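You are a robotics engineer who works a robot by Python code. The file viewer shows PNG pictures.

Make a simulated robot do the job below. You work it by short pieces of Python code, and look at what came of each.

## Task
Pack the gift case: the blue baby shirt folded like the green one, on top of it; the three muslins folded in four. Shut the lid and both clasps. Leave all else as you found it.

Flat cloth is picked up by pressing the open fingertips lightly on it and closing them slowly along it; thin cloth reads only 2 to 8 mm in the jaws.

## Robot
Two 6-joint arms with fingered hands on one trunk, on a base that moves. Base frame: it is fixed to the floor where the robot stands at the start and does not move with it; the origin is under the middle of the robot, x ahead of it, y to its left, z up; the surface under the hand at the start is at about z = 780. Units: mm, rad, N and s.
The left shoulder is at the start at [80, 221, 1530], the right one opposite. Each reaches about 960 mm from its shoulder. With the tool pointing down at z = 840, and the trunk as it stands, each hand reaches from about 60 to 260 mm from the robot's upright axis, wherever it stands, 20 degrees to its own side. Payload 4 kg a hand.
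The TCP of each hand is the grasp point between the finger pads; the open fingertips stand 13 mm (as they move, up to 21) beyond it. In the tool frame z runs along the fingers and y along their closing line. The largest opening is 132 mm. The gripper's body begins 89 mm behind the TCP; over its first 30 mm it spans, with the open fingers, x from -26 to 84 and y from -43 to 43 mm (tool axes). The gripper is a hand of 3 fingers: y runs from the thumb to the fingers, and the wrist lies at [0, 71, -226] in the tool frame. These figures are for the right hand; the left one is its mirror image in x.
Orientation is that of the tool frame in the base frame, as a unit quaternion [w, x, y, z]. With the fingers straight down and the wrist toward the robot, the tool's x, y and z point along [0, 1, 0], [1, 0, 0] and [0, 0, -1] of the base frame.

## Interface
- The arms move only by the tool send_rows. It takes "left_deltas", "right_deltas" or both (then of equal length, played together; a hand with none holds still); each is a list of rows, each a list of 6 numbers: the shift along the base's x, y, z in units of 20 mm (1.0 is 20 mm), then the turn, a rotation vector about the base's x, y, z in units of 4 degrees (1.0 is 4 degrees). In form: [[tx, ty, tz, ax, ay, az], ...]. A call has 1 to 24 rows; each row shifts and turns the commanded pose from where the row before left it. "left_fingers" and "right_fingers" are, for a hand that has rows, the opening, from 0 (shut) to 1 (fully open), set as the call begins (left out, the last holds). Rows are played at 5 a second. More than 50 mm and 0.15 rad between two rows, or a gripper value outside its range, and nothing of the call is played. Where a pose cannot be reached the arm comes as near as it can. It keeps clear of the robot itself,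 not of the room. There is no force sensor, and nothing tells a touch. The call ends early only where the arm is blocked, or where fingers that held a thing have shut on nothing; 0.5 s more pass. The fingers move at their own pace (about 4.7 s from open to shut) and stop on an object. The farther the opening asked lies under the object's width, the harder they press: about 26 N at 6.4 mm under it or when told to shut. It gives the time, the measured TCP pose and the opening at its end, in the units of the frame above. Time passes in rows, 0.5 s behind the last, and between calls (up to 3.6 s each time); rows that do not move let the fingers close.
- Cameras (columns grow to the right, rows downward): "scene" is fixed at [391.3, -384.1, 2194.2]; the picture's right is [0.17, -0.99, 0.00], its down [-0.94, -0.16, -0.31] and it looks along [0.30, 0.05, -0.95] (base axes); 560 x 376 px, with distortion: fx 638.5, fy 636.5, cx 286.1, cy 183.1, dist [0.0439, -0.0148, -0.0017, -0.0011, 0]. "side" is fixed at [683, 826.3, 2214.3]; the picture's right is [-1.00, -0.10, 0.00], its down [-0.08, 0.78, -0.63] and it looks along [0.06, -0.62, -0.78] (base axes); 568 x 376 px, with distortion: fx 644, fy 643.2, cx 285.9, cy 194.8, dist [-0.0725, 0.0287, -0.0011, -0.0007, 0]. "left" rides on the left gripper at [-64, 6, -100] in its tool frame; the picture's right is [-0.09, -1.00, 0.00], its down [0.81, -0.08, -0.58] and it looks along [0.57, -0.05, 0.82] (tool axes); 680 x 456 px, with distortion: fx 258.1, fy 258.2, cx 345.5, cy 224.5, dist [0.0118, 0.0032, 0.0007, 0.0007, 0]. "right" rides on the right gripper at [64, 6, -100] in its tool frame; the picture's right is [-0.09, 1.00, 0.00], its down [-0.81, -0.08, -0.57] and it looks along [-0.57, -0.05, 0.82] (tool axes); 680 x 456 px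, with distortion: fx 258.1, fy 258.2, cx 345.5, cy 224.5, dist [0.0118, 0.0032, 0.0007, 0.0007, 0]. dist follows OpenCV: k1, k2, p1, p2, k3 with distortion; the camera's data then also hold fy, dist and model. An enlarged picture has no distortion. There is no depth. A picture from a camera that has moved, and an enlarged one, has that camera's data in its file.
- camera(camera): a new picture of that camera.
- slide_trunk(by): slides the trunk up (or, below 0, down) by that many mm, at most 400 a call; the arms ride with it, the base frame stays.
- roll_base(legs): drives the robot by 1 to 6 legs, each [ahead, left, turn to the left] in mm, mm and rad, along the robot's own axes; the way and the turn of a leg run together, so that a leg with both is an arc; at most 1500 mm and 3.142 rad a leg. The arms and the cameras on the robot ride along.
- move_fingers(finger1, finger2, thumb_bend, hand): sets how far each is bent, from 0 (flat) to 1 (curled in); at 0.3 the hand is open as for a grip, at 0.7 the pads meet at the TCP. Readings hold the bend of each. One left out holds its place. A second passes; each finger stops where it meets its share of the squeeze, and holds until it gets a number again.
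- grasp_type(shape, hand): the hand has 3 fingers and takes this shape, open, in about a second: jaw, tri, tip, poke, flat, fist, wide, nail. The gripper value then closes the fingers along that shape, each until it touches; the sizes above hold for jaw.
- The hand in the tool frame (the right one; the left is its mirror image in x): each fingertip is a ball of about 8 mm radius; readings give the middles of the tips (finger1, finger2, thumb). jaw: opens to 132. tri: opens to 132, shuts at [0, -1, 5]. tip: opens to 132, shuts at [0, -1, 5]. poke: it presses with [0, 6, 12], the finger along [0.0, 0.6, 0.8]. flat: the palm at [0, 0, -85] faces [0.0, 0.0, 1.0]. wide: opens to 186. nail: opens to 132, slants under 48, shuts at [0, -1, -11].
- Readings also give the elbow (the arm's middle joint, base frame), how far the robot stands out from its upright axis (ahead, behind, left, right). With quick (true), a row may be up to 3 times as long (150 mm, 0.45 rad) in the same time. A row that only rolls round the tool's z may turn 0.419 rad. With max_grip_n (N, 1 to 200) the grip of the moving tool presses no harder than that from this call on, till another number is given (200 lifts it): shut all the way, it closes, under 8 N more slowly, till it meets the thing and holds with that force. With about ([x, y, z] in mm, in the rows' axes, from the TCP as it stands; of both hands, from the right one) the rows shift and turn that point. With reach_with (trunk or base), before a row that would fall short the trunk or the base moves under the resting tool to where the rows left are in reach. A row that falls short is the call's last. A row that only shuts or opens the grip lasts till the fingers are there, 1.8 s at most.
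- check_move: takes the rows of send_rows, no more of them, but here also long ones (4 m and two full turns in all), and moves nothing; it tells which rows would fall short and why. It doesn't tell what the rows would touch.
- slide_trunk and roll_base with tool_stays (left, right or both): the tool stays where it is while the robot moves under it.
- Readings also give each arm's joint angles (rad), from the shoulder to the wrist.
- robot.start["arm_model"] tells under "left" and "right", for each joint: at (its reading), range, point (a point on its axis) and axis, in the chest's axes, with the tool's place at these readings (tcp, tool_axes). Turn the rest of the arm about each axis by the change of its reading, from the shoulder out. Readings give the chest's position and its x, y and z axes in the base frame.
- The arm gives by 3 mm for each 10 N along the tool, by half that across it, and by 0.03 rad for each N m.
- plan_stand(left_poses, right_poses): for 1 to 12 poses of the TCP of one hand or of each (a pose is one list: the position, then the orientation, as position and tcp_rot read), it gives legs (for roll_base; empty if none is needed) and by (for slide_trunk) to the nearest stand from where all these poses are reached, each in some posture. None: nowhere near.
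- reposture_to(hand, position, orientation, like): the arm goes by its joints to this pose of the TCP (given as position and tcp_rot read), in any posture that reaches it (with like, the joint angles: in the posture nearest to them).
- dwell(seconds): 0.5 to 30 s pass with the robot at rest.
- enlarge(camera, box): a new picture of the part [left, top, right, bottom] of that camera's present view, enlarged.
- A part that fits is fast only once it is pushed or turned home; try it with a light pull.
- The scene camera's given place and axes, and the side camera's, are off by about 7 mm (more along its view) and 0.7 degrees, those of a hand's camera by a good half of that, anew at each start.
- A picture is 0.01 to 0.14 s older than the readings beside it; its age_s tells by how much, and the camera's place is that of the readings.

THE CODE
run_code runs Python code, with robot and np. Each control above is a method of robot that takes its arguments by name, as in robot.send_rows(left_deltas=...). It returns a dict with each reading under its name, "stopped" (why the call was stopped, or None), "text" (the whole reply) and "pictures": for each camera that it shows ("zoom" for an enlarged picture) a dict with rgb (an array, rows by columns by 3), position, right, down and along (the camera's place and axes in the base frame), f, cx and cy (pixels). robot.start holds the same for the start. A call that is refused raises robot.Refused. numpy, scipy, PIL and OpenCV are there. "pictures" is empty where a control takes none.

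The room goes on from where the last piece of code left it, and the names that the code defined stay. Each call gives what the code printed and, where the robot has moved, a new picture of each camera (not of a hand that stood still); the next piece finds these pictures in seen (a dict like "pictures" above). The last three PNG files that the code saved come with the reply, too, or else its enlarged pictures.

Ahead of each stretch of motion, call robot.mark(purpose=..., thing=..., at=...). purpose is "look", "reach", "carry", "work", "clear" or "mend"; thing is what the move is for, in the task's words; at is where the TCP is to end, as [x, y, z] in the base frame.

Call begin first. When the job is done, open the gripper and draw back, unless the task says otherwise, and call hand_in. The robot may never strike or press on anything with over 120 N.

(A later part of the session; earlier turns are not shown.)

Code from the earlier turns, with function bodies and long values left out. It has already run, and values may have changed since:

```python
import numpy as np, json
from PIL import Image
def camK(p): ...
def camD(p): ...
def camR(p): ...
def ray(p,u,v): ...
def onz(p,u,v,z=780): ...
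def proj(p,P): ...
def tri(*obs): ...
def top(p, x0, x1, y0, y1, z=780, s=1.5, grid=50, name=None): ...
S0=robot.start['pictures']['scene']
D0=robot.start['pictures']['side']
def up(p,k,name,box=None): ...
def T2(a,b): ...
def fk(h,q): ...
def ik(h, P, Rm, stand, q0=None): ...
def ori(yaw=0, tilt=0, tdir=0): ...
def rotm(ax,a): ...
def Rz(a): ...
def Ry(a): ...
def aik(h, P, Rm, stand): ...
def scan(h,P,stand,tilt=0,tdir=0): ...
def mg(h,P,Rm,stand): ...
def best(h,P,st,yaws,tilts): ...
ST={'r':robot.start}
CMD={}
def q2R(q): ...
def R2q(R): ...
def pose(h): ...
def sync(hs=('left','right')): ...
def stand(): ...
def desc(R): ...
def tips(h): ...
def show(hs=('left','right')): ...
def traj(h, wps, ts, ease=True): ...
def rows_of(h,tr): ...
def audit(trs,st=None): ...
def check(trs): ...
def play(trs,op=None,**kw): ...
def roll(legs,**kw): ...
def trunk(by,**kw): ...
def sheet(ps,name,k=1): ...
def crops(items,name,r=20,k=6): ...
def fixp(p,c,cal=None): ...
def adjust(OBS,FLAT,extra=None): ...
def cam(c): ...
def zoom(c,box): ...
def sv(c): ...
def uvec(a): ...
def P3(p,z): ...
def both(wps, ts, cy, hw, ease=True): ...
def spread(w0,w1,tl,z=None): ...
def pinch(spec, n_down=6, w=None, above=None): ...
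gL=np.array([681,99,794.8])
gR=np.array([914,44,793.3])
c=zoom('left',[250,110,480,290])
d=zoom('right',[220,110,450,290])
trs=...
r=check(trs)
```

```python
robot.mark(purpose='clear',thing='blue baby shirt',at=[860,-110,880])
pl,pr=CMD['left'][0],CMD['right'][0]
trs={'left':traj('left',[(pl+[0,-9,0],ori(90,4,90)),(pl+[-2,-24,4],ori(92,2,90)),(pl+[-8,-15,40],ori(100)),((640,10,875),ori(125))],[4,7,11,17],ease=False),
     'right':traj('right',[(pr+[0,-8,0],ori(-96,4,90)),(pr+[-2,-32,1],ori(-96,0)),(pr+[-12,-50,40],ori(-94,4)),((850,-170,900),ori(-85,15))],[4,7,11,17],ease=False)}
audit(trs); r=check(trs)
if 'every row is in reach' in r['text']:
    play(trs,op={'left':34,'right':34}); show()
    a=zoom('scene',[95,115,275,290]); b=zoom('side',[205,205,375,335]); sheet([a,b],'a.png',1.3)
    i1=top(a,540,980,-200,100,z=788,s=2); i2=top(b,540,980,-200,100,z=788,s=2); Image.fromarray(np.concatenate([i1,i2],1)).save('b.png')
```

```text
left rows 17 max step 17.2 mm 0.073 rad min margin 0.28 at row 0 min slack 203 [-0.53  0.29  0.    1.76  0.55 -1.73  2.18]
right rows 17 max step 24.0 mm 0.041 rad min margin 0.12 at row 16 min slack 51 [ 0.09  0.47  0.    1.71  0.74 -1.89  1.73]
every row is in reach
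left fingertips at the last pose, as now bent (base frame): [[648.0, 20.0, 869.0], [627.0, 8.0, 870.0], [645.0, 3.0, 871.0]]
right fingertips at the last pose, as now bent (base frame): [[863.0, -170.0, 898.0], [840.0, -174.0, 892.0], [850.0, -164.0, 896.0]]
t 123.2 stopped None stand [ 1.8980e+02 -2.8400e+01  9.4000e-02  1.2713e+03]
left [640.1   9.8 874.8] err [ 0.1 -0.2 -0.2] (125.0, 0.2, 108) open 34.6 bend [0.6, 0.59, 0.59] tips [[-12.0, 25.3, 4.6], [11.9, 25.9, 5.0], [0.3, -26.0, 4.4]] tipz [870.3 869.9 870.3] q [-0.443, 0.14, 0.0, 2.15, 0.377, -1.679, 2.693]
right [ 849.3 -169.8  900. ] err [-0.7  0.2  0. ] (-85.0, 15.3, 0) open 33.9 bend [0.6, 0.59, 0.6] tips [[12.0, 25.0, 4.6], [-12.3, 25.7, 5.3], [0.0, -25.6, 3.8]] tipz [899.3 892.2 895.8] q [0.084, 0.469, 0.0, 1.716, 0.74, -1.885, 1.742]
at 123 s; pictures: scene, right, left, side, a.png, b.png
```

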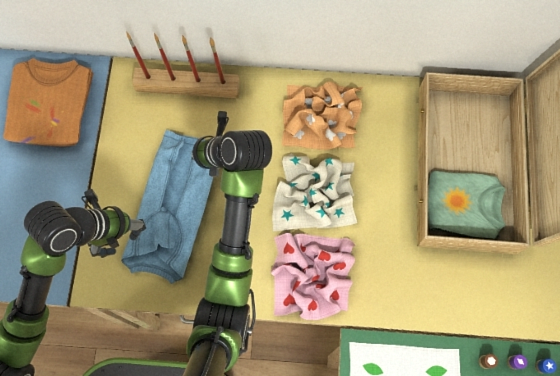

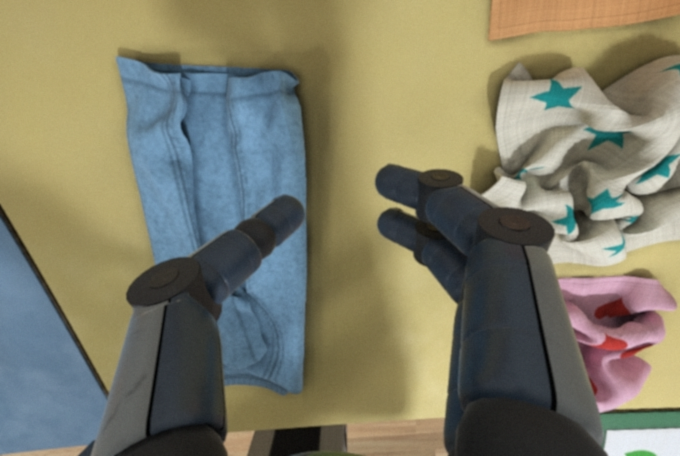

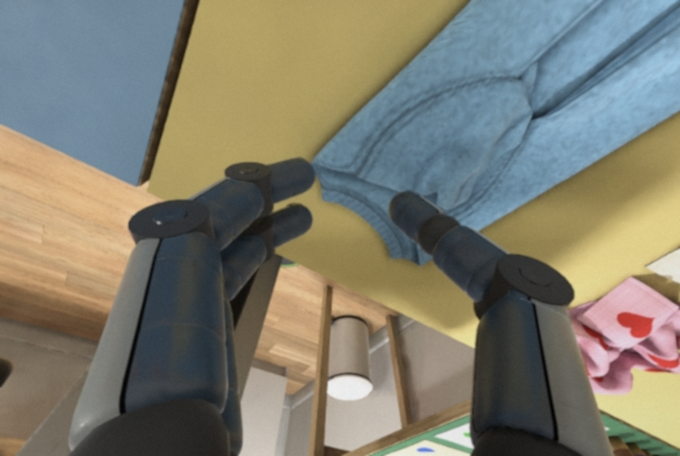

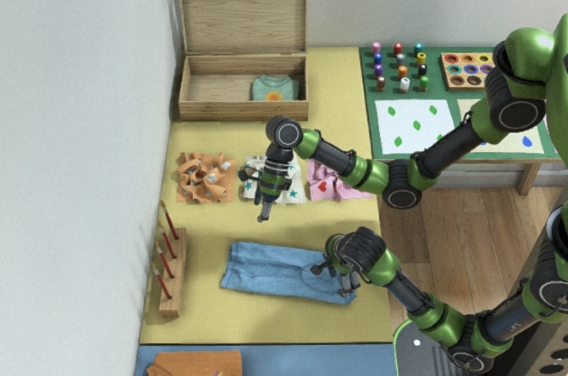

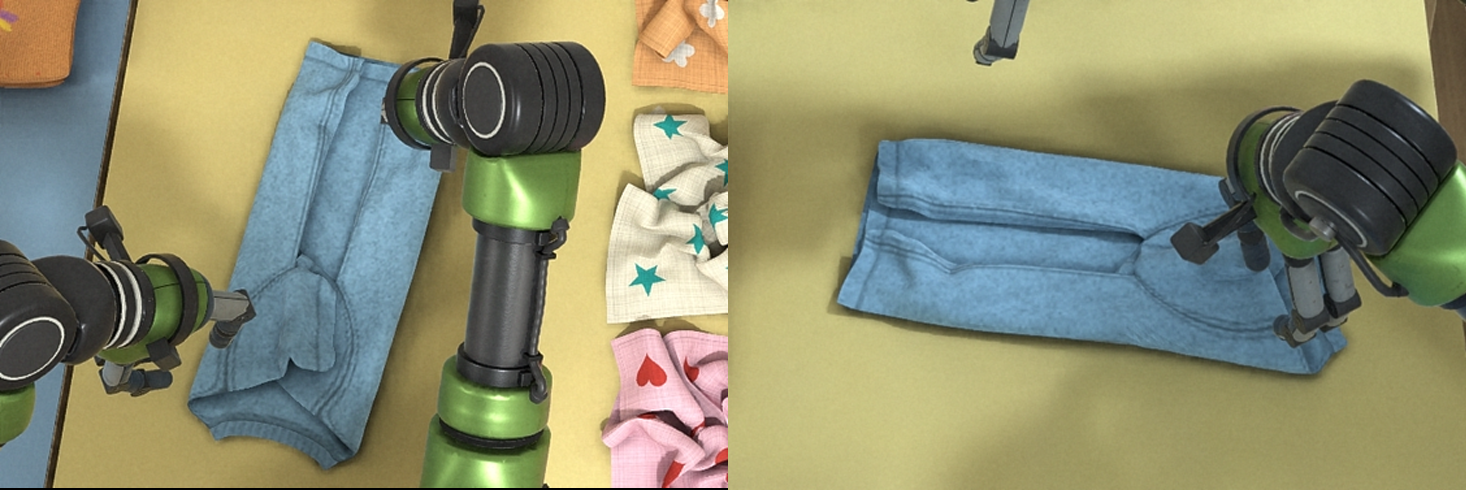

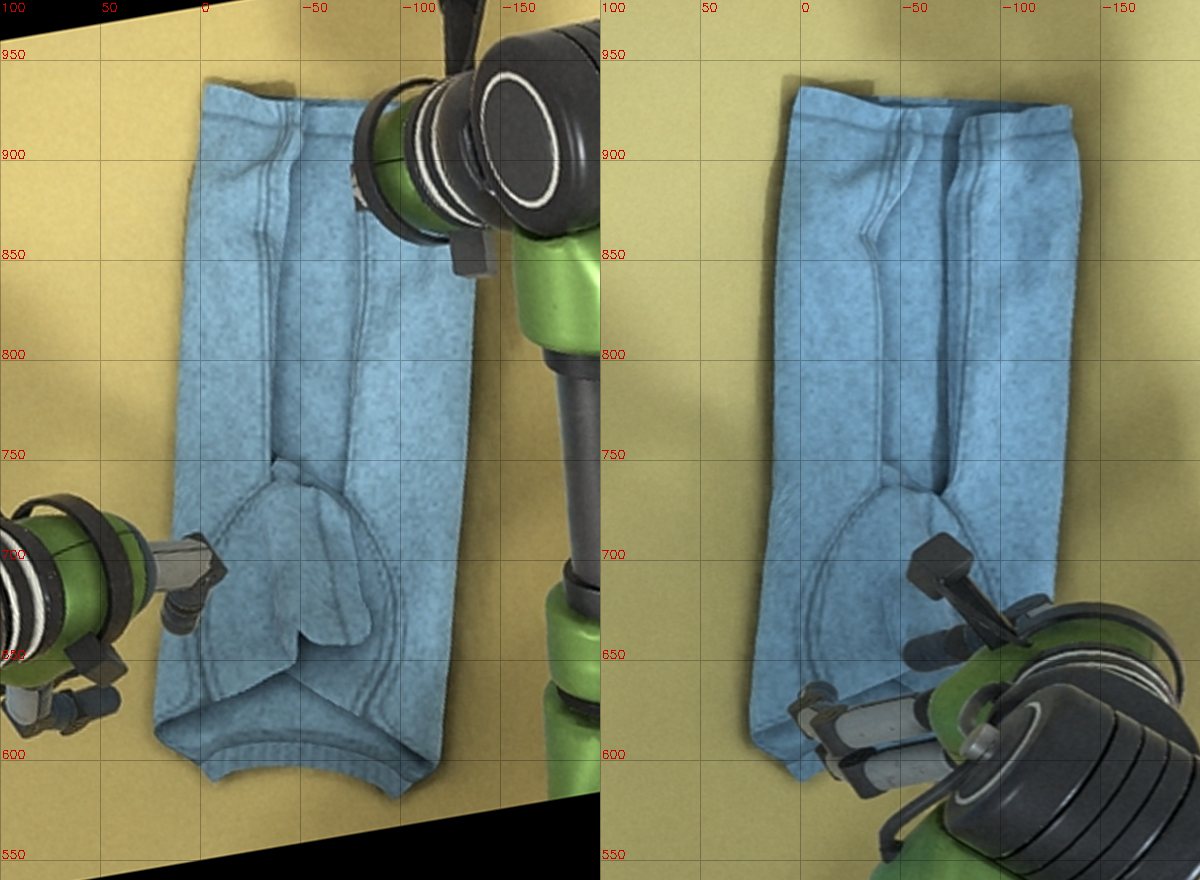

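```python
for st in [(185,-190,0.09,1271),(185,-190,0.09,1320),(170,-190,0,1320)]:
    print(st)
    for nm,pl_,pr_,yl_,yr_,tl in [('pinch',(612,12,795),(597,-108,795),155,190,0),('lift',(600,12,900),(590,-108,900),155,185,5),('top',(730,5,915),(722,-115,915),155,180,0),('down',(845,-2,815),(838,-122,815),158,178,-10),('carry',(760,-2,1030),(753,-122,1030),150,165,10)]:
        print('  ',nm,mg('left',pl_,ori(yl_,tl),st),mg('right',pr_,ori(yr_,tl),st))
print('case')
for st in [(140,-330,-0.7,1271),(140,-330,-0.7,1200),(140,-330,-0.5,1200),(150,-340,-0.6,1150),(150,-340,-0.6,1220)]:
    print(st)
    for nm,pl_,pr_,tl in [('touch',(925,-650,1000),(807,-661,1000),20),('end',(938,-785,835),(820,-796,835),25),('end',(938,-785,835),(820,-796,835),35)]:
        print('  ',nm,tl,mg('left',pl_,ori(100,tl,-50),st),mg('right',pr_,ori(105,tl,-40),st))
```

```text
(185, -190, 0.09, 1271)
   pinch  0.26/ 328  0.46/ 273
   lift  0.10/ 410  0.28/ 331
   top  0.16/ 281  0.31/ 238
   down  0.18/ 105  0.38/  87
   carry  0.19/ 305  0.18/ 252
(185, -190, 0.09, 1320)
   pinch  0.31/ 295  0.52/ 244
   lift  0.18/ 384  0.40/ 309
   top  0.20/ 264  0.40/ 222
   down  0.21/  86  0.41/  68
   carry  0.23/ 299  0.27/ 246
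(170, -190, 0, 1320)
   pinch  0.33/ 299  0.48/ 221
   lift  0.17/ 388  0.44/ 285
   top  0.21/ 269  0.39/ 192
   down  0.22/  91  0.43/  37
   carry  0.24/ 304  0.32/ 214
case
(140, -330, -0.7, 1271)
   touch 20  0.68/ 109  0.56/  44
   end 25 -1.00/  -6 -1.00/  -9
   end 35  0.49/   9  0.38/   4
(140, -330, -0.7, 1200)
   touch 20  0.59/ 114  0.48/  49
   end 25  0.60/  16  0.56/  13
   end 35  0.80/  35  0.75/  29
(140, -330, -0.5, 1200)
   touch 20  0.66/  71  0.38/  94
   end 25 -1.00/ -28  0.82/  58
   end 35 -1.00/  -9  0.90/  73
(150, -340, -0.6, 1150)
   touch 20  0.55/ 105  0.35/  80
   end 25  0.64/  19  0.76/  59
   end 35  0.85/  40  0.85/  76
(150, -340, -0.6, 1220)
   touch 20  0.63/ 106  0.42/  80
   end 25  0.34/   2  0.85/  41
   end 35  0.65/  20  0.94/  55
at 123 s; pictures: none, as the robot has not moved
```

```python
print('green leg',onz(fixp(S0,'scene'),325,352,0).round(),'green table edge',onz(fixp(D0,'side'),380,160,780).round(),onz(fixp(D0,'side'),560,158,780).round(), onz(fixp(S0,'scene'),341,328,780).round())
def roll_to(x,y,a,**kw):
    s=stand(); d=Rz(-s[2])@np.array([x-s[0],y-s[1],0]); da=a-s[2]
    if abs(da)>1e-3:   # the way and the turn run together: undo the arc
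        A=np.array([[np.sin(da),-(1-np.cos(da))],[1-np.cos(da),np.sin(da)]])/da; d=np.linalg.solve(A,d[:2])
    return roll([[float(d[0]),float(d[1]),float(da)]],**kw)
robot.mark(purpose='reach',thing='blue baby shirt',at=[597,-108,900])
roll_to(185,-190,0.094); trunk(40); show()
def repost(h,P,Rm):
    q=aik(h,P,Rm,stand())[0][0]
    r=robot.reposture_to(hand=h,position=[float(v) for v in P],orientation=R2q(Rm),like=[float(v) for v in q]); ST['r']=r; sync([h]); print('stopped',r['stopped']); return r
trs={'left':traj('left',[((612,14,870),ori(152))],[9])}; audit(trs); play(trs)
repost('right',(605,-125,890),ori(188)); show()
```

```text
green leg [ 549. -492.    0.] green table edge [ 532. -476.  780.] [ -13. -535.  780.] [ 549. -480.  780.]
t 126.2 stopped None stand [ 1.8400e+02 -1.9590e+02  8.9000e-02  1.3119e+03]
left [ 635.4 -152.9  914.1] err [0. 0. 0.] (125.2, 0.2, 153) open 34.6 bend [0.6, 0.59, 0.59] tips [[-12.0, 25.3, 4.6], [11.9, 25.9, 5.0], [0.3, -26.0, 4.4]] tipz [909.5 909.2 909.6] q [-0.442, 0.136, 0.0, 2.149, 0.379, -1.674, 2.691]
right [ 845.  -332.6  938.9] err [0. 0. 0.] (-85.0, 15.1, 0) open 33.9 bend [0.6, 0.59, 0.6] tips [[12.0, 25.0, 4.6], [-12.3, 25.7, 5.3], [0.0, -25.6, 3.8]] tipz [938.1 931.1 934.7] q [0.086, 0.469, 0.0, 1.712, 0.738, -1.883, 1.74]
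left rows 9 max step 21.8 mm 0.059 rad min margin 0.29 at row 4 min slack 315 [-0.23 -0.02  0.    2.24  0.35 -1.6   2.71]
stopped None
t 133.7 stopped None stand [ 1.8400e+02 -1.9590e+02  8.9000e-02  1.3116e+03]
left [611.8  14.4 870.2] err [-0.2  0.4  0.2] (151.8, 0.1, 121) open 34.6 bend [0.6, 0.59, 0.59] tips [[-12.0, 25.3, 4.6], [11.9, 25.9, 5.0], [0.3, -26.0, 4.4]] tipz [865.7 865.2 865.8] q [-0.047, -0.096, 0.0, 2.267, 0.333, -1.548, 2.705]
right [ 605.1 -124.9  890.6] err [0. 0. 0.] (-172.1, 0.3, 165) open 33.9 bend [0.6, 0.59, 0.6] tips [[12.0, 25.0, 4.6], [-12.3, 25.7, 5.3], [0.0, -25.6, 3.8]] tipz [886.1 885.4 886.7] q [-0.735, 0.094, 0.0, 2.121, -0.421, -1.635, -2.606]
at 134 s; pictures: scene, right, left, side
```

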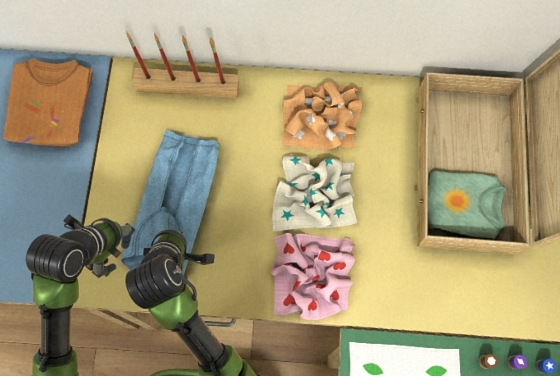

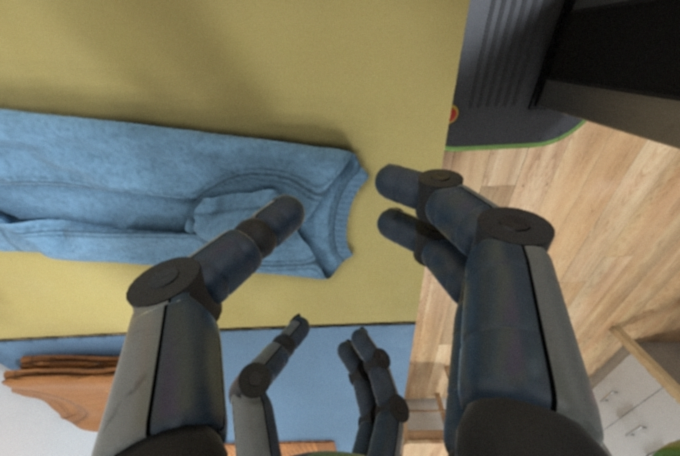

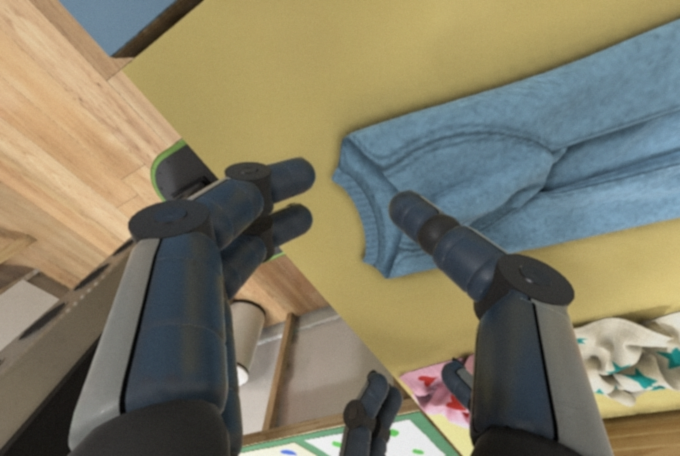

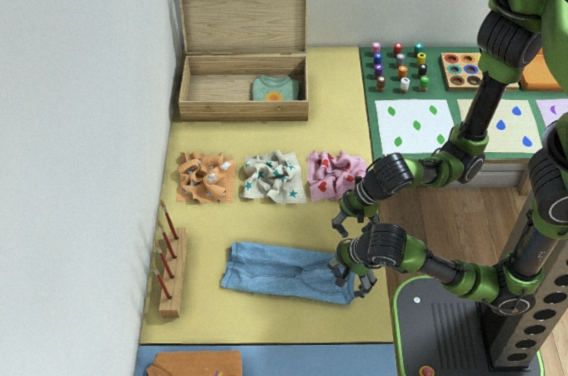

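```python
gL=np.array([610,14,794.3]); gR=np.array([594,-107,794.3]); RL=ori(152,3,-28); RR=ori(184,3,4)
trs={'left':traj('left',[(gL+[0,0,14],RL),(gL,RL)],[6,9]),'right':traj('right',[(gR+[0,0,14],RR),(gR,RR)],[6,9])}
r=check(trs)
if 'every row is in reach' in r['text']:
    robot.mark(purpose='reach',thing='blue baby shirt',at=list(gR))
    pinch({'left':(gL,RL,-uvec(152)*12),'right':(gR,RR,-uvec(184)*12)},9,w={'left':28,'right':28})
    robot.mark(purpose='work',thing='blue baby shirt',at=[845,-120,815])
    trs={'left':traj('left',[((612,10,835),ori(155,3))],[4]),'right':traj('right',[((601,-107,835),ori(180,3))],[4])}
    play(trs); show()
    c=zoom('left',[250,110,480,290]); d=zoom('right',[220,110,450,290]); sheet([c,d],'b.png')
```

```text
every row is in reach
left fingertips at the last pose, as now bent (base frame): [[594.0, 37.0, 788.0], [582.0, 16.0, 788.0], [633.0, 2.0, 792.0]]
right fingertips at the last pose, as now bent (base frame): [[570.0, -121.0, 787.0], [569.0, -97.0, 787.0], [620.0, -105.0, 791.0]]
left rows 9 max step 14.3 mm 0.010 rad min margin 0.31 at row 0 min slack 305 [-0.04 -0.12  0.    2.25  0.34 -1.51  2.69]
right rows 9 max step 20.9 mm 0.017 rad min margin 0.41 at row 0 min slack 245 [-0.75  0.08  0.    2.09 -0.43 -1.6  -2.58]
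t 136.0 stopped None stand [ 1.8400e+02 -1.9590e+02  8.9000e-02  1.3118e+03]
left [609.7  14.9 796. ] err [-0.3  0.9  1.7] (151.9, 3.0, -30) open 27.8 bend [0.61, 0.62, 0.61] tips [[-12.4, 21.8, 5.3], [12.4, 21.1, 5.6], [0.8, -22.9, 4.2]] tipz [789.5 789.3 793. ] q [-0.021, -0.209, 0.0, 2.128, 0.391, -1.272, 2.59]
right [ 593.6 -106.7  795.8] err [-0.4  0.3  1.5] (-175.8, 3.4, 2) open 28.2 bend [0.62, 0.61, 0.61] tips [[12.2, 21.8, 5.5], [-12.5, 22.4, 4.6], [0.0, -22.1, 4.1]] tipz [789.  789.9 793. ] q [-0.826, -0.005, 0.0, 1.923, -0.55, -1.388, -2.344]
t 138.2 stopped None stand [ 1.8400e+02 -1.9590e+02  9.1000e-02  1.3116e+03]
left [620.6   8.9 795.6] err [0.  0.5 1.3] (151.9, 3.1, -28) open 0.0 bend [0.71, 0.74, 0.72] tips [[-11.8, 4.3, 5.3], [11.8, -0.3, 2.7], [-0.7, -3.9, 2.0]] tipz [790.1 792.9 793.8] q [-0.044, -0.183, 0.0, 2.103, 0.379, -1.265, 2.609]
right [ 605.8 -105.6  795.1] err [-0.2  0.6  0.8] (-175.8, 3.5, 3) open 0.0 bend [0.73, 0.72, 0.73] tips [[11.4, -0.1, 4.7], [-11.6, 2.6, 4.7], [-0.2, -4.2, 1.7]] tipz [790.4 790.2 793.7] q [-0.803, 0.016, 0.0, 1.899, -0.541, -1.372, -2.361]
t 139.6 stopped None stand [ 1.8400e+02 -1.9590e+02  8.9000e-02  1.3116e+03]
left [612.3  10.8 835.6] err [0.3 0.8 0.6] (155.1, 3.0, -3) open 0.0 bend [0.73, 0.73, 0.72] tips [[-11.9, 2.0, 4.1], [11.9, -0.5, 4.8], [0.2, -1.9, 1.5]] tipz [831.6 830.6 834.2] q [-0.065, -0.18, 0.0, 2.224, 0.302, -1.356, 2.712]
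right [ 600.4 -107.1  834.4] err [-0.6 -0.1 -0.6] (-179.9, 3.3, -1) open 0.0 bend [0.74, 0.72, 0.73] tips [[11.5, -1.4, 4.1], [-11.6, 2.6, 4.7], [0.2, -4.8, 2.2]] tipz [830.4 829.5 832.5] q [-0.822, 0.045, 0.0, 1.983, -0.578, -1.515, -2.351]
at 140 s; pictures: scene, right, left, side, b.png
```

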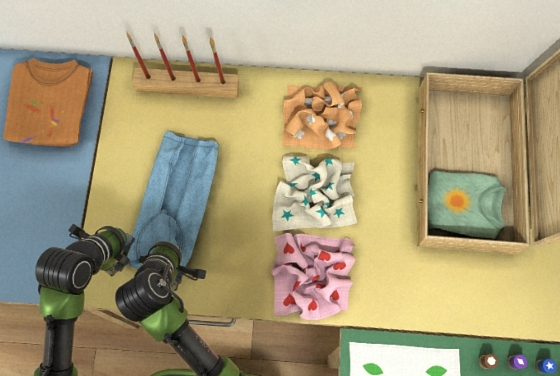

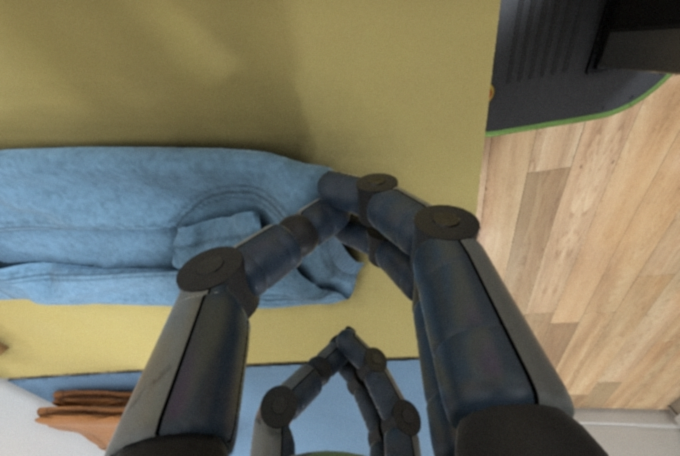

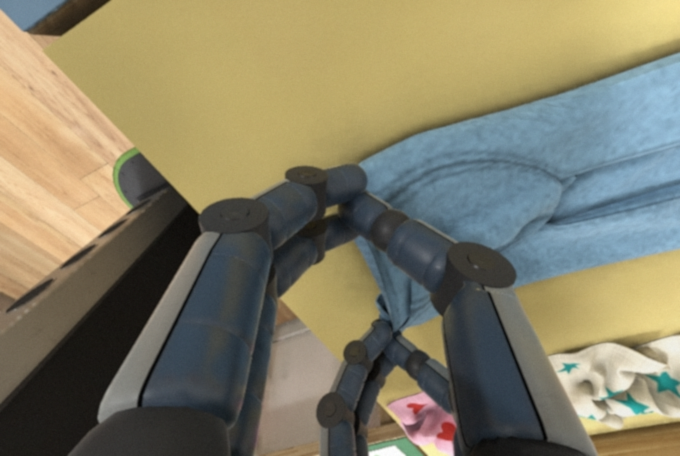

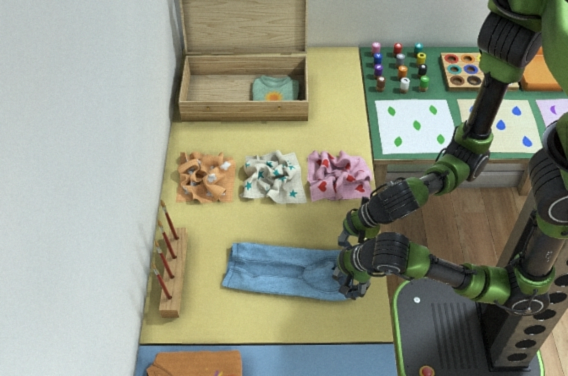

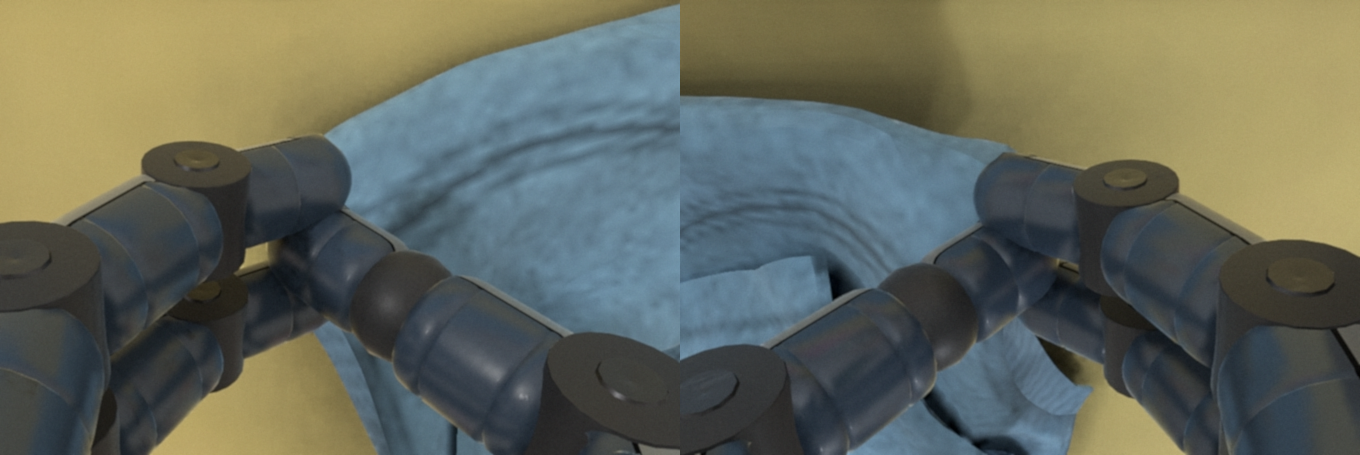

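```python
c=zoom('right',[280,240,400,370]); d=zoom('left',[330,250,450,380]); sheet([c,d],'a.png')
e=zoom('side',[315,235,385,315]); f=zoom('scene',[110,220,200,290]); sheet([e,f],'b.png',1.2)
```

```text
at 140 s; pictures: a.png, b.png
```

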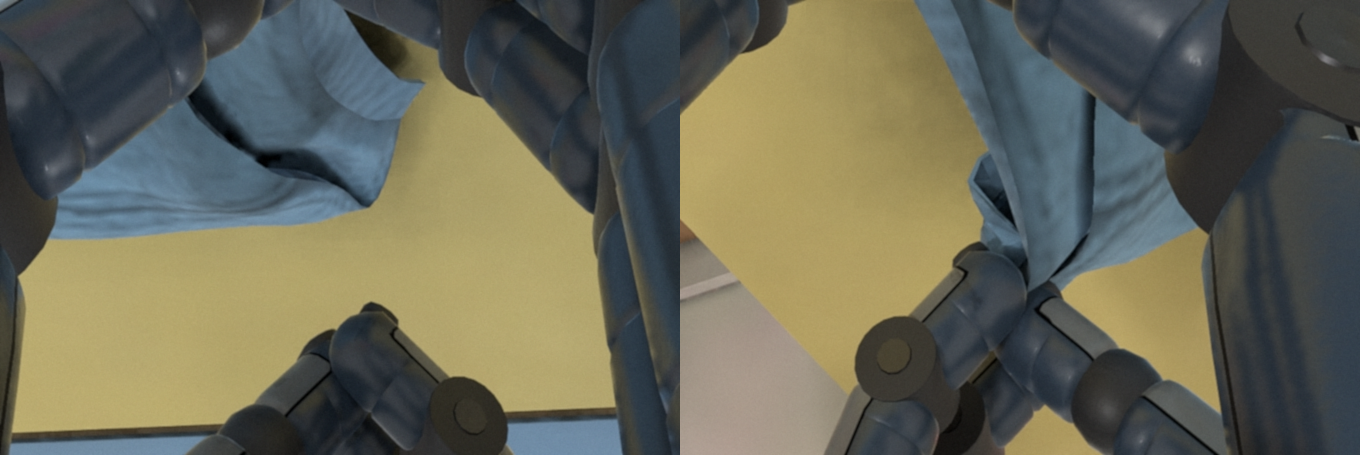

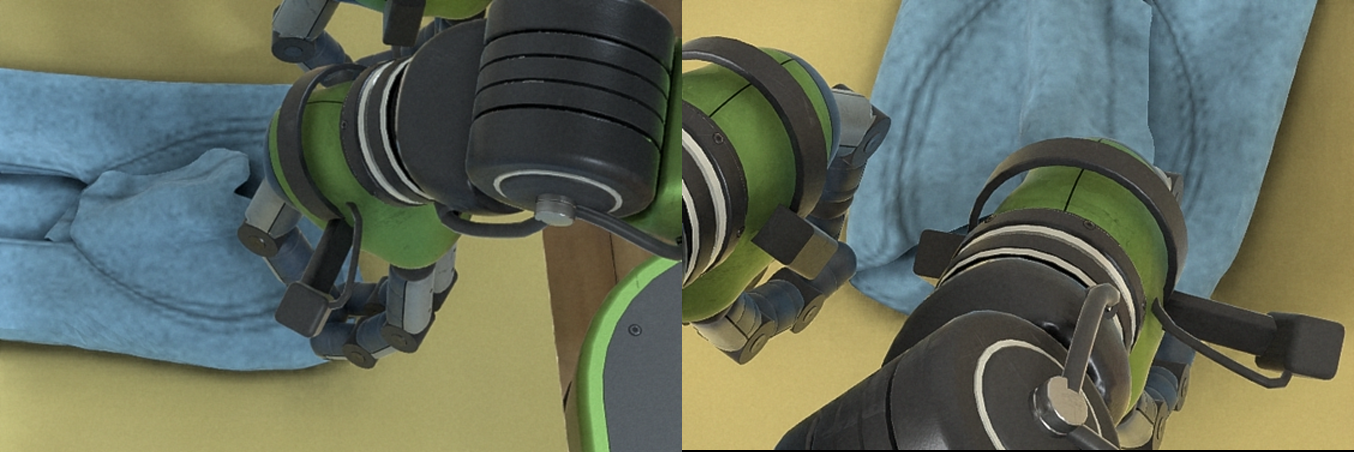

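```python
X=tri((c,372,205),(f,(850-682)/1.2,283/1.2)); print(X, onz(c,372,205,785), onz(c,422,83,783))
```

```text
(array([607.6,   3.9, 790.5]), [0.6, 0.6]) [608.9601624   10.73082961 785.        ] [594.5020524  -28.43538774 783.        ]
at 140 s; pictures: none, as the robot has not moved
```

```python
gL=np.array([613,-4,793.2]); RL=ori(158,2,-22)
trs={'left':traj('left',[(gL+[0,3,24],RL),(gL+[0,0,14],RL),(gL,RL)],[4,7,10],ease=False)}
r=check(trs)
if 'every row is in reach' in r['text']:
    robot.mark(purpose='mend',thing='blue baby shirt',at=list(gL))
    play(trs,op={'left':40}); show()
    c=zoom('right',[280,240,400,370]); d=zoom('left',[250,110,480,290]); sheet([c,d],'a.png')
```

```text
every row is in reach
left fingertips at the last pose, as now bent (base frame): [[615.0, 9.0, 789.0], [607.0, -14.0, 790.0], [616.0, -5.0, 792.0]]
t 142.4 stopped None stand [ 1.8400e+02 -1.9590e+02  9.1000e-02  1.3118e+03]
left [613.2  -3.4 796. ] err [0.2 0.6 2.8] (157.8, 2.4, -25) open 40.0 bend [0.58, 0.58, 0.58] tips [[-11.8, 28.0, 5.0], [12.2, 28.2, 5.1], [0.3, -28.6, 3.7]] tipz [789.8 789.7 793.5] q [-0.113, -0.204, 0.0, 2.126, 0.26, -1.227, 2.775]
right [ 600.  -106.8  834.9] err [-1.   0.2 -0.1] (-179.9, 3.4, -3) open 0.0 bend [0.74, 0.72, 0.73] tips [[11.5, -1.4, 4.1], [-11.6, 2.6, 4.7], [0.2, -4.8, 2.2]] tipz [830.9 830.  833. ] q [-0.822, 0.047, 0.0, 1.983, -0.578, -1.517, -2.351]
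at 142 s; pictures: scene, left, side, a.png
```

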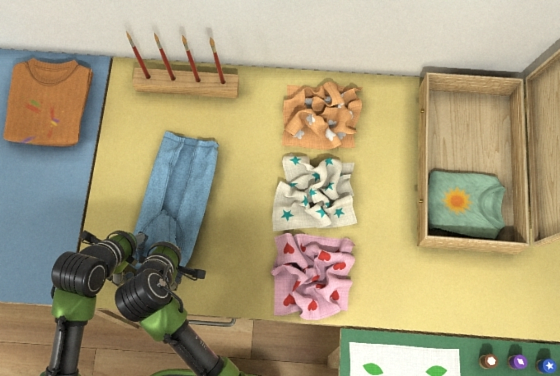

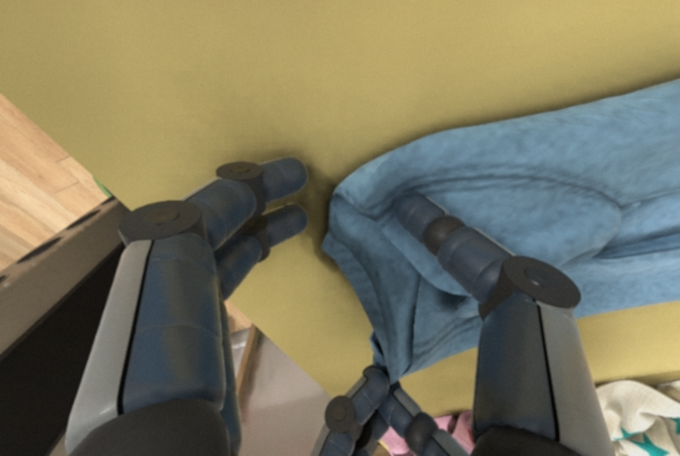

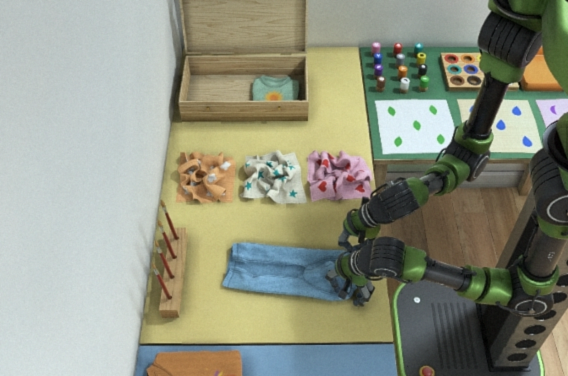

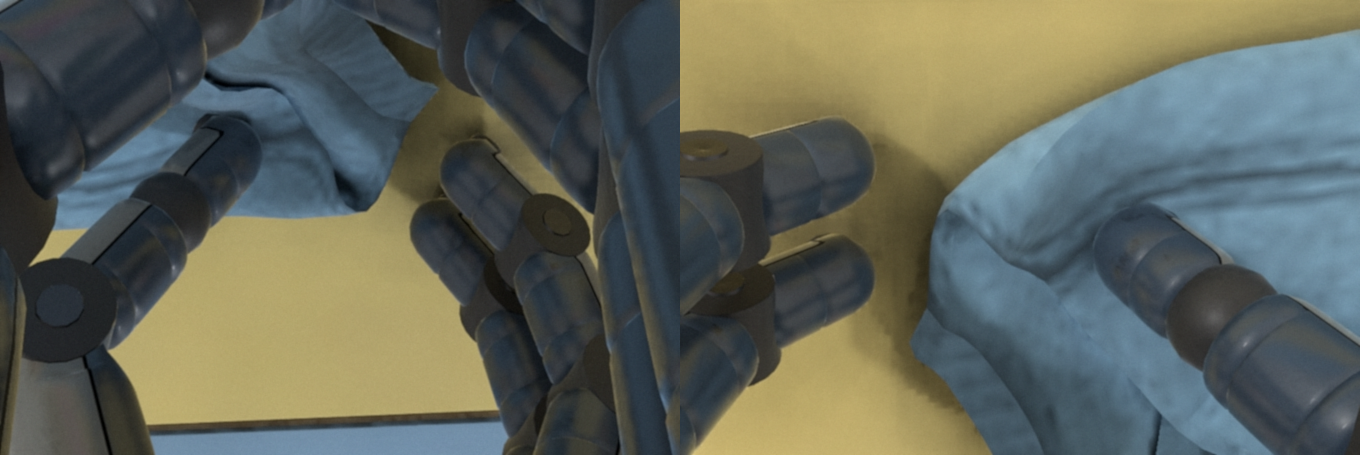

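```python
e=gL-uvec(158)*15
play({'left':traj('left',[(e,RL),(e,RL)],[6,10],ease=False)},op={'left':0}); show(['left'])
robot.mark(purpose='work',thing='blue baby shirt',at=[845,-120,815])
play({'left':traj('left',[((616,-2,835),ori(157,3))],[5])}); show()
c=zoom('right',[280,260,400,390]); d=zoom('left',[250,110,480,290]); sheet([c,d],'a.png')
```

```text
t 144.8 stopped None stand [ 1.8400e+02 -1.9590e+02  8.9000e-02  1.3116e+03]
left [628.1  -9.5 796.1] err [1.2 0.1 2.9] (157.7, 2.4, -25) open 0.0 bend [0.71, 0.71, 0.68] tips [[-11.7, 3.9, 5.1], [11.8, 3.4, 4.5], [-0.2, -11.3, 2.6]] tipz [790.8 791.5 794. ] q [-0.131, -0.164, 0.0, 2.091, 0.25, -1.227, 2.791]
t 146.2 stopped None stand [ 1.8400e+02 -1.9590e+02  8.9000e-02  1.3116e+03]
left [615.6  -1.  835.3] err [-0.4  1.   0.3] (157.1, 3.0, 1) open 0.0 bend [0.71, 0.71, 0.68] tips [[-11.7, 3.9, 5.1], [11.8, 3.4, 4.5], [-0.2, -11.3, 2.6]] tipz [830.3 830.4 833.2] q [-0.115, -0.173, 0.0, 2.217, 0.244, -1.337, 2.787]
right [ 600.2 -106.8  834.9] err [-0.8  0.2 -0.1] (-179.9, 3.3, -1) open 0.0 bend [0.74, 0.72, 0.73] tips [[11.5, -1.4, 4.1], [-11.6, 2.6, 4.7], [0.2, -4.8, 2.2]] tipz [830.9 830.  833. ] q [-0.822, 0.047, 0.0, 1.984, -0.578, -1.517, -2.351]
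at 146 s; pictures: scene, left, side, a.png
```

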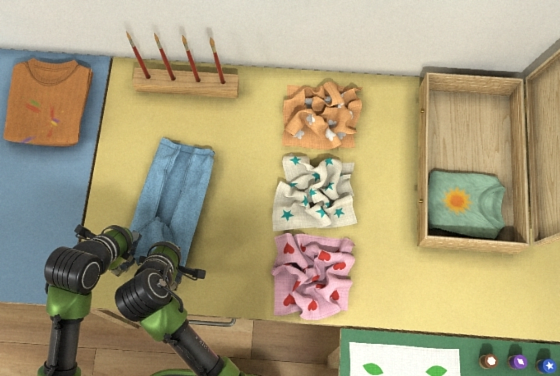

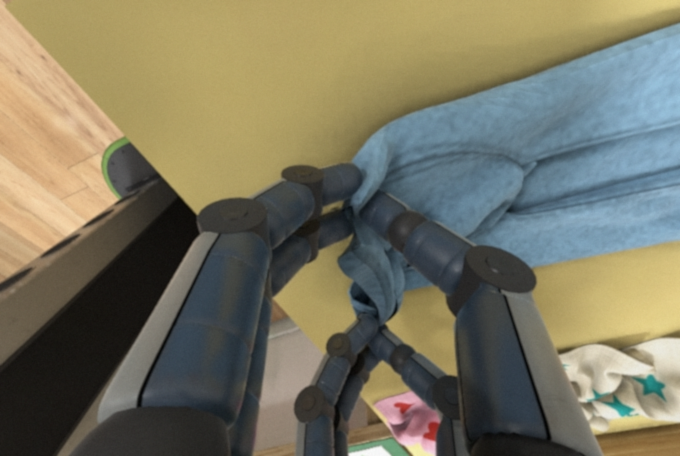

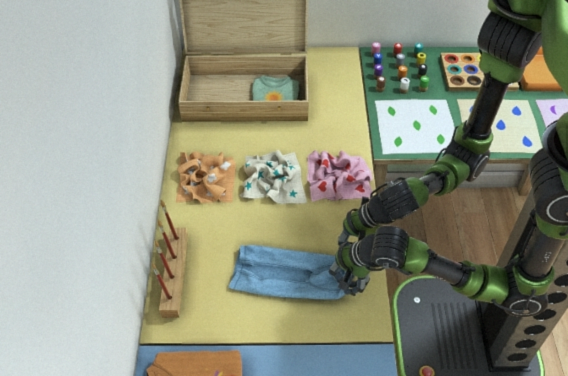

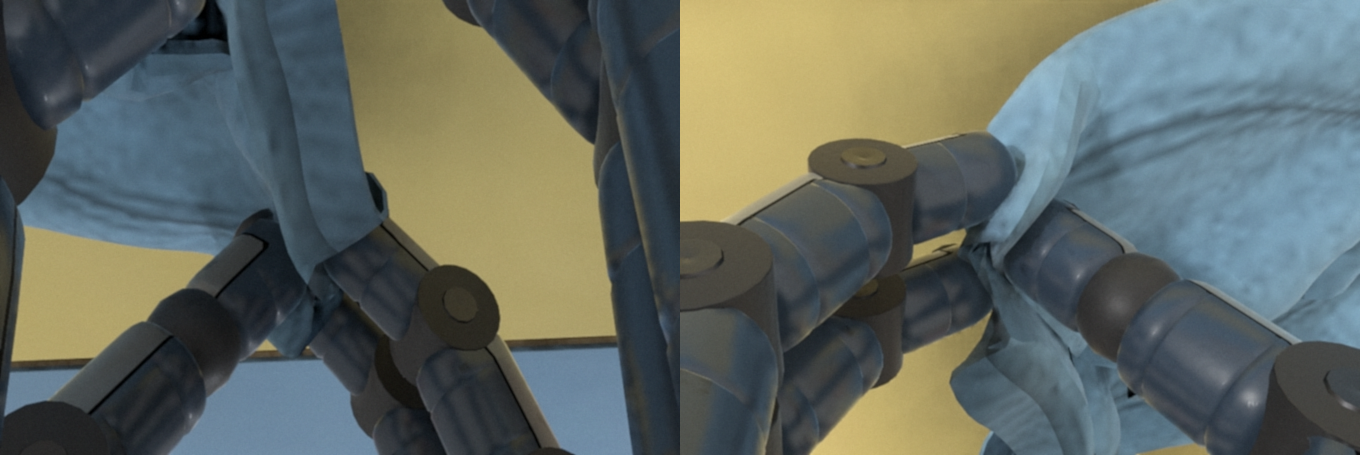

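```python
trs={'left':traj('left',[((612,4,880),ori(157,4)),((680,3,900),ori(157,0)),((735,0,895),ori(158,-3))],[4,9,13]),
     'right':traj('right',[((598,-108,895),ori(180,4)),((680,-110,920),ori(180,0)),((745,-114,910),ori(180,-3))],[4,9,13])}
audit(trs); r=check(trs)
if 'every row is in reach' in r['text']:
    play(trs); show()
    a=zoom('scene',[95,115,275,290]); b=zoom('side',[205,205,375,335]); sheet([a,b],'a.png',1.3)
    i1=top(sv('left'),640,940,-200,100,z=786,s=2); i2=top(sv('right'),640,940,-200,100,z=786,s=2); Image.fromarray(np.concatenate([i1,i2],1)).save('b.png')
```

```text
left rows 13 max step 19.6 mm 0.015 rad min margin 0.15 at row 12 min slack 246 [-0.1   0.26  0.    1.92  0.24 -1.56  2.85]
right rows 13 max step 23.7 mm 0.015 rad min margin 0.33 at row 5 min slack 194 [-0.78  0.17  0.    2.07 -0.55 -1.68 -2.49]
every row is in reach
left fingertips at the last pose, as now bent (base frame): [[736.0, 13.0, 890.0], [727.0, -9.0, 891.0], [745.0, -3.0, 892.0]]
right fingertips at the last pose, as now bent (base frame): [[746.0, -126.0, 905.0], [742.0, -102.0, 905.0], [749.0, -114.0, 907.0]]
t 149.5 stopped None stand [ 1.8400e+02 -1.9590e+02  8.9000e-02  1.3117e+03]
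left [734.9   1.  895.9] err [-0.1  1.   0.9] (157.6, 2.9, -180) open 0.0 bend [0.71, 0.71, 0.68] tips [[-11.7, 3.9, 5.1], [11.8, 3.4, 4.5], [-0.2, -11.3, 2.6]] tipz [890.8 891.8 892.8] q [-0.105, 0.262, 0.0, 1.925, 0.241, -1.573, 2.847]
right [ 745.  -113.8  909.9] err [ 0.   0.2 -0.1] (-179.8, 2.7, -178) open 0.0 bend [0.74, 0.72, 0.73] tips [[11.5, -1.4, 4.1], [-11.6, 2.6, 4.7], [0.2, -4.8, 2.2]] tipz [905.8 905.3 907.5] q [-0.541, 0.419, 0.0, 1.731, -0.368, -1.595, -2.625]
at 150 s; pictures: scene, right, left, side, a.png, b.png
```

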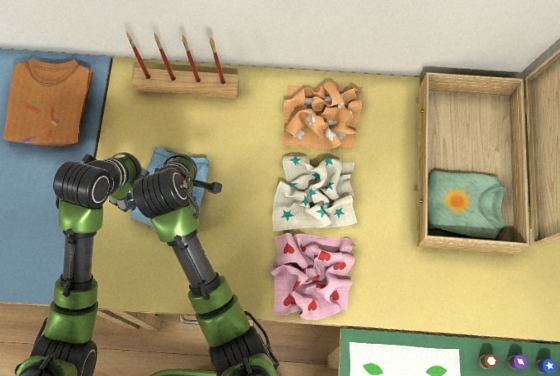

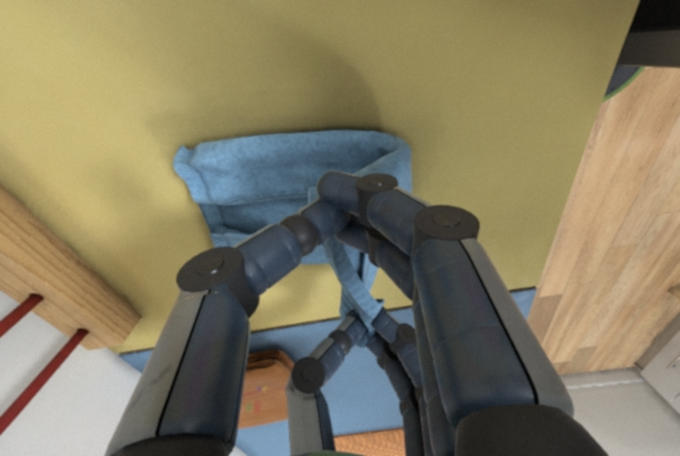

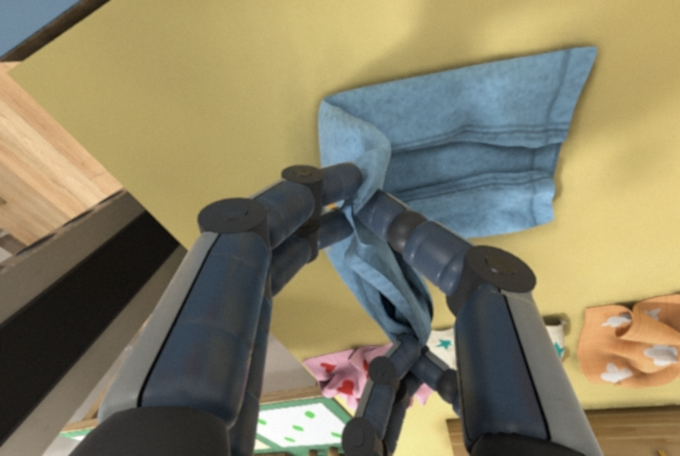

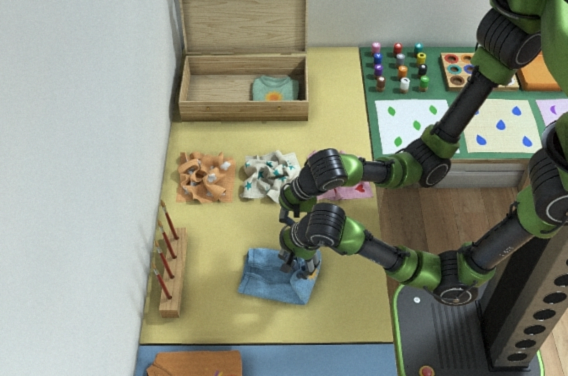

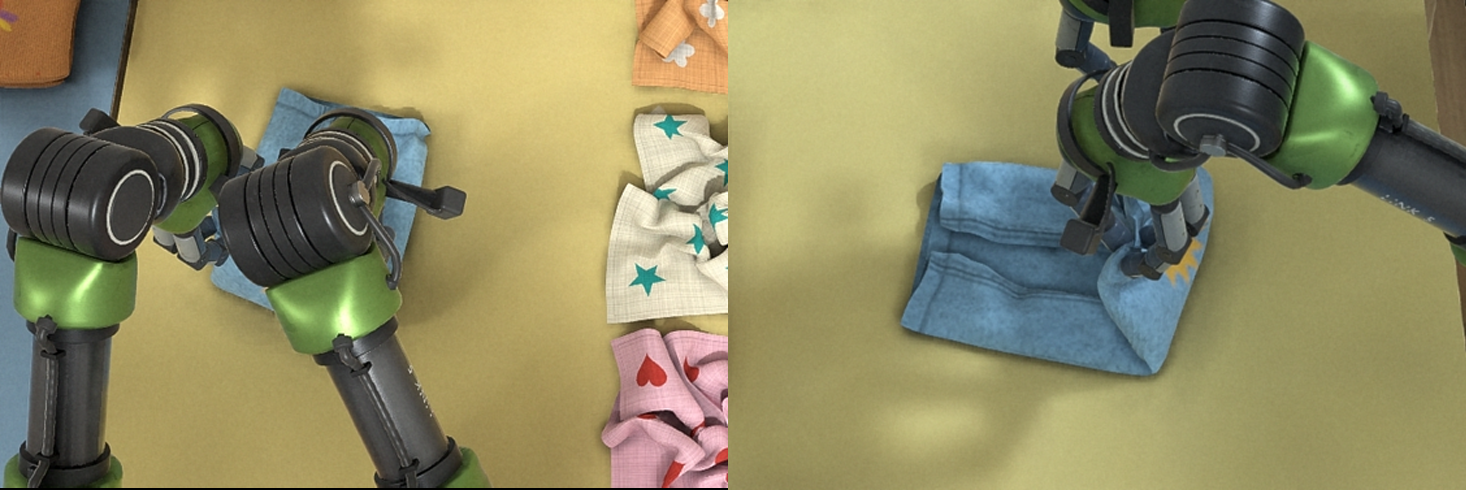

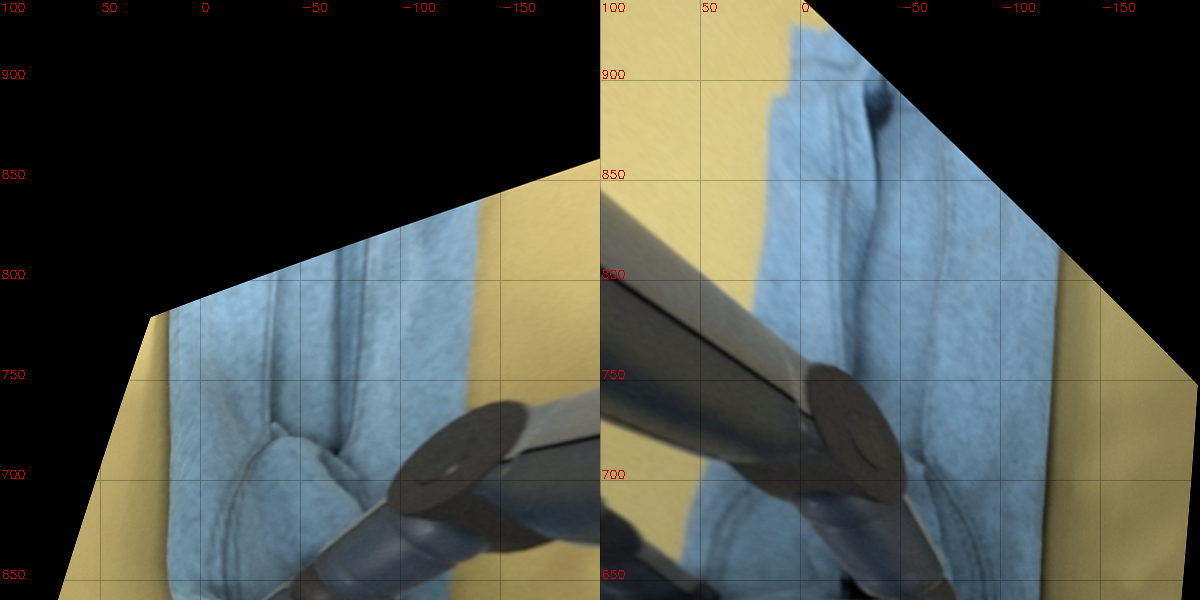

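```python
L1,R1=sv('left'),sv('right')
i1=top(L1,640,940,-200,100,z=787,s=2); i2=top(R1,640,940,-200,100,z=787,s=2); Image.fromarray(np.concatenate([i1,i2],1)).save('b.png')
print(onz(L1,597,47,787),onz(R1,178,152,788),onz(L1,322,100,788),onz(R1,408,140,788))
```

```text
[895.43551883   9.42454653 787.        ] [ 878.76343328 -116.3560734   788.        ] [719.10404599  31.42847634 788.        ] [ 684.24100844 -106.37180744  788.        ]
at 150 s; pictures: b.png
```

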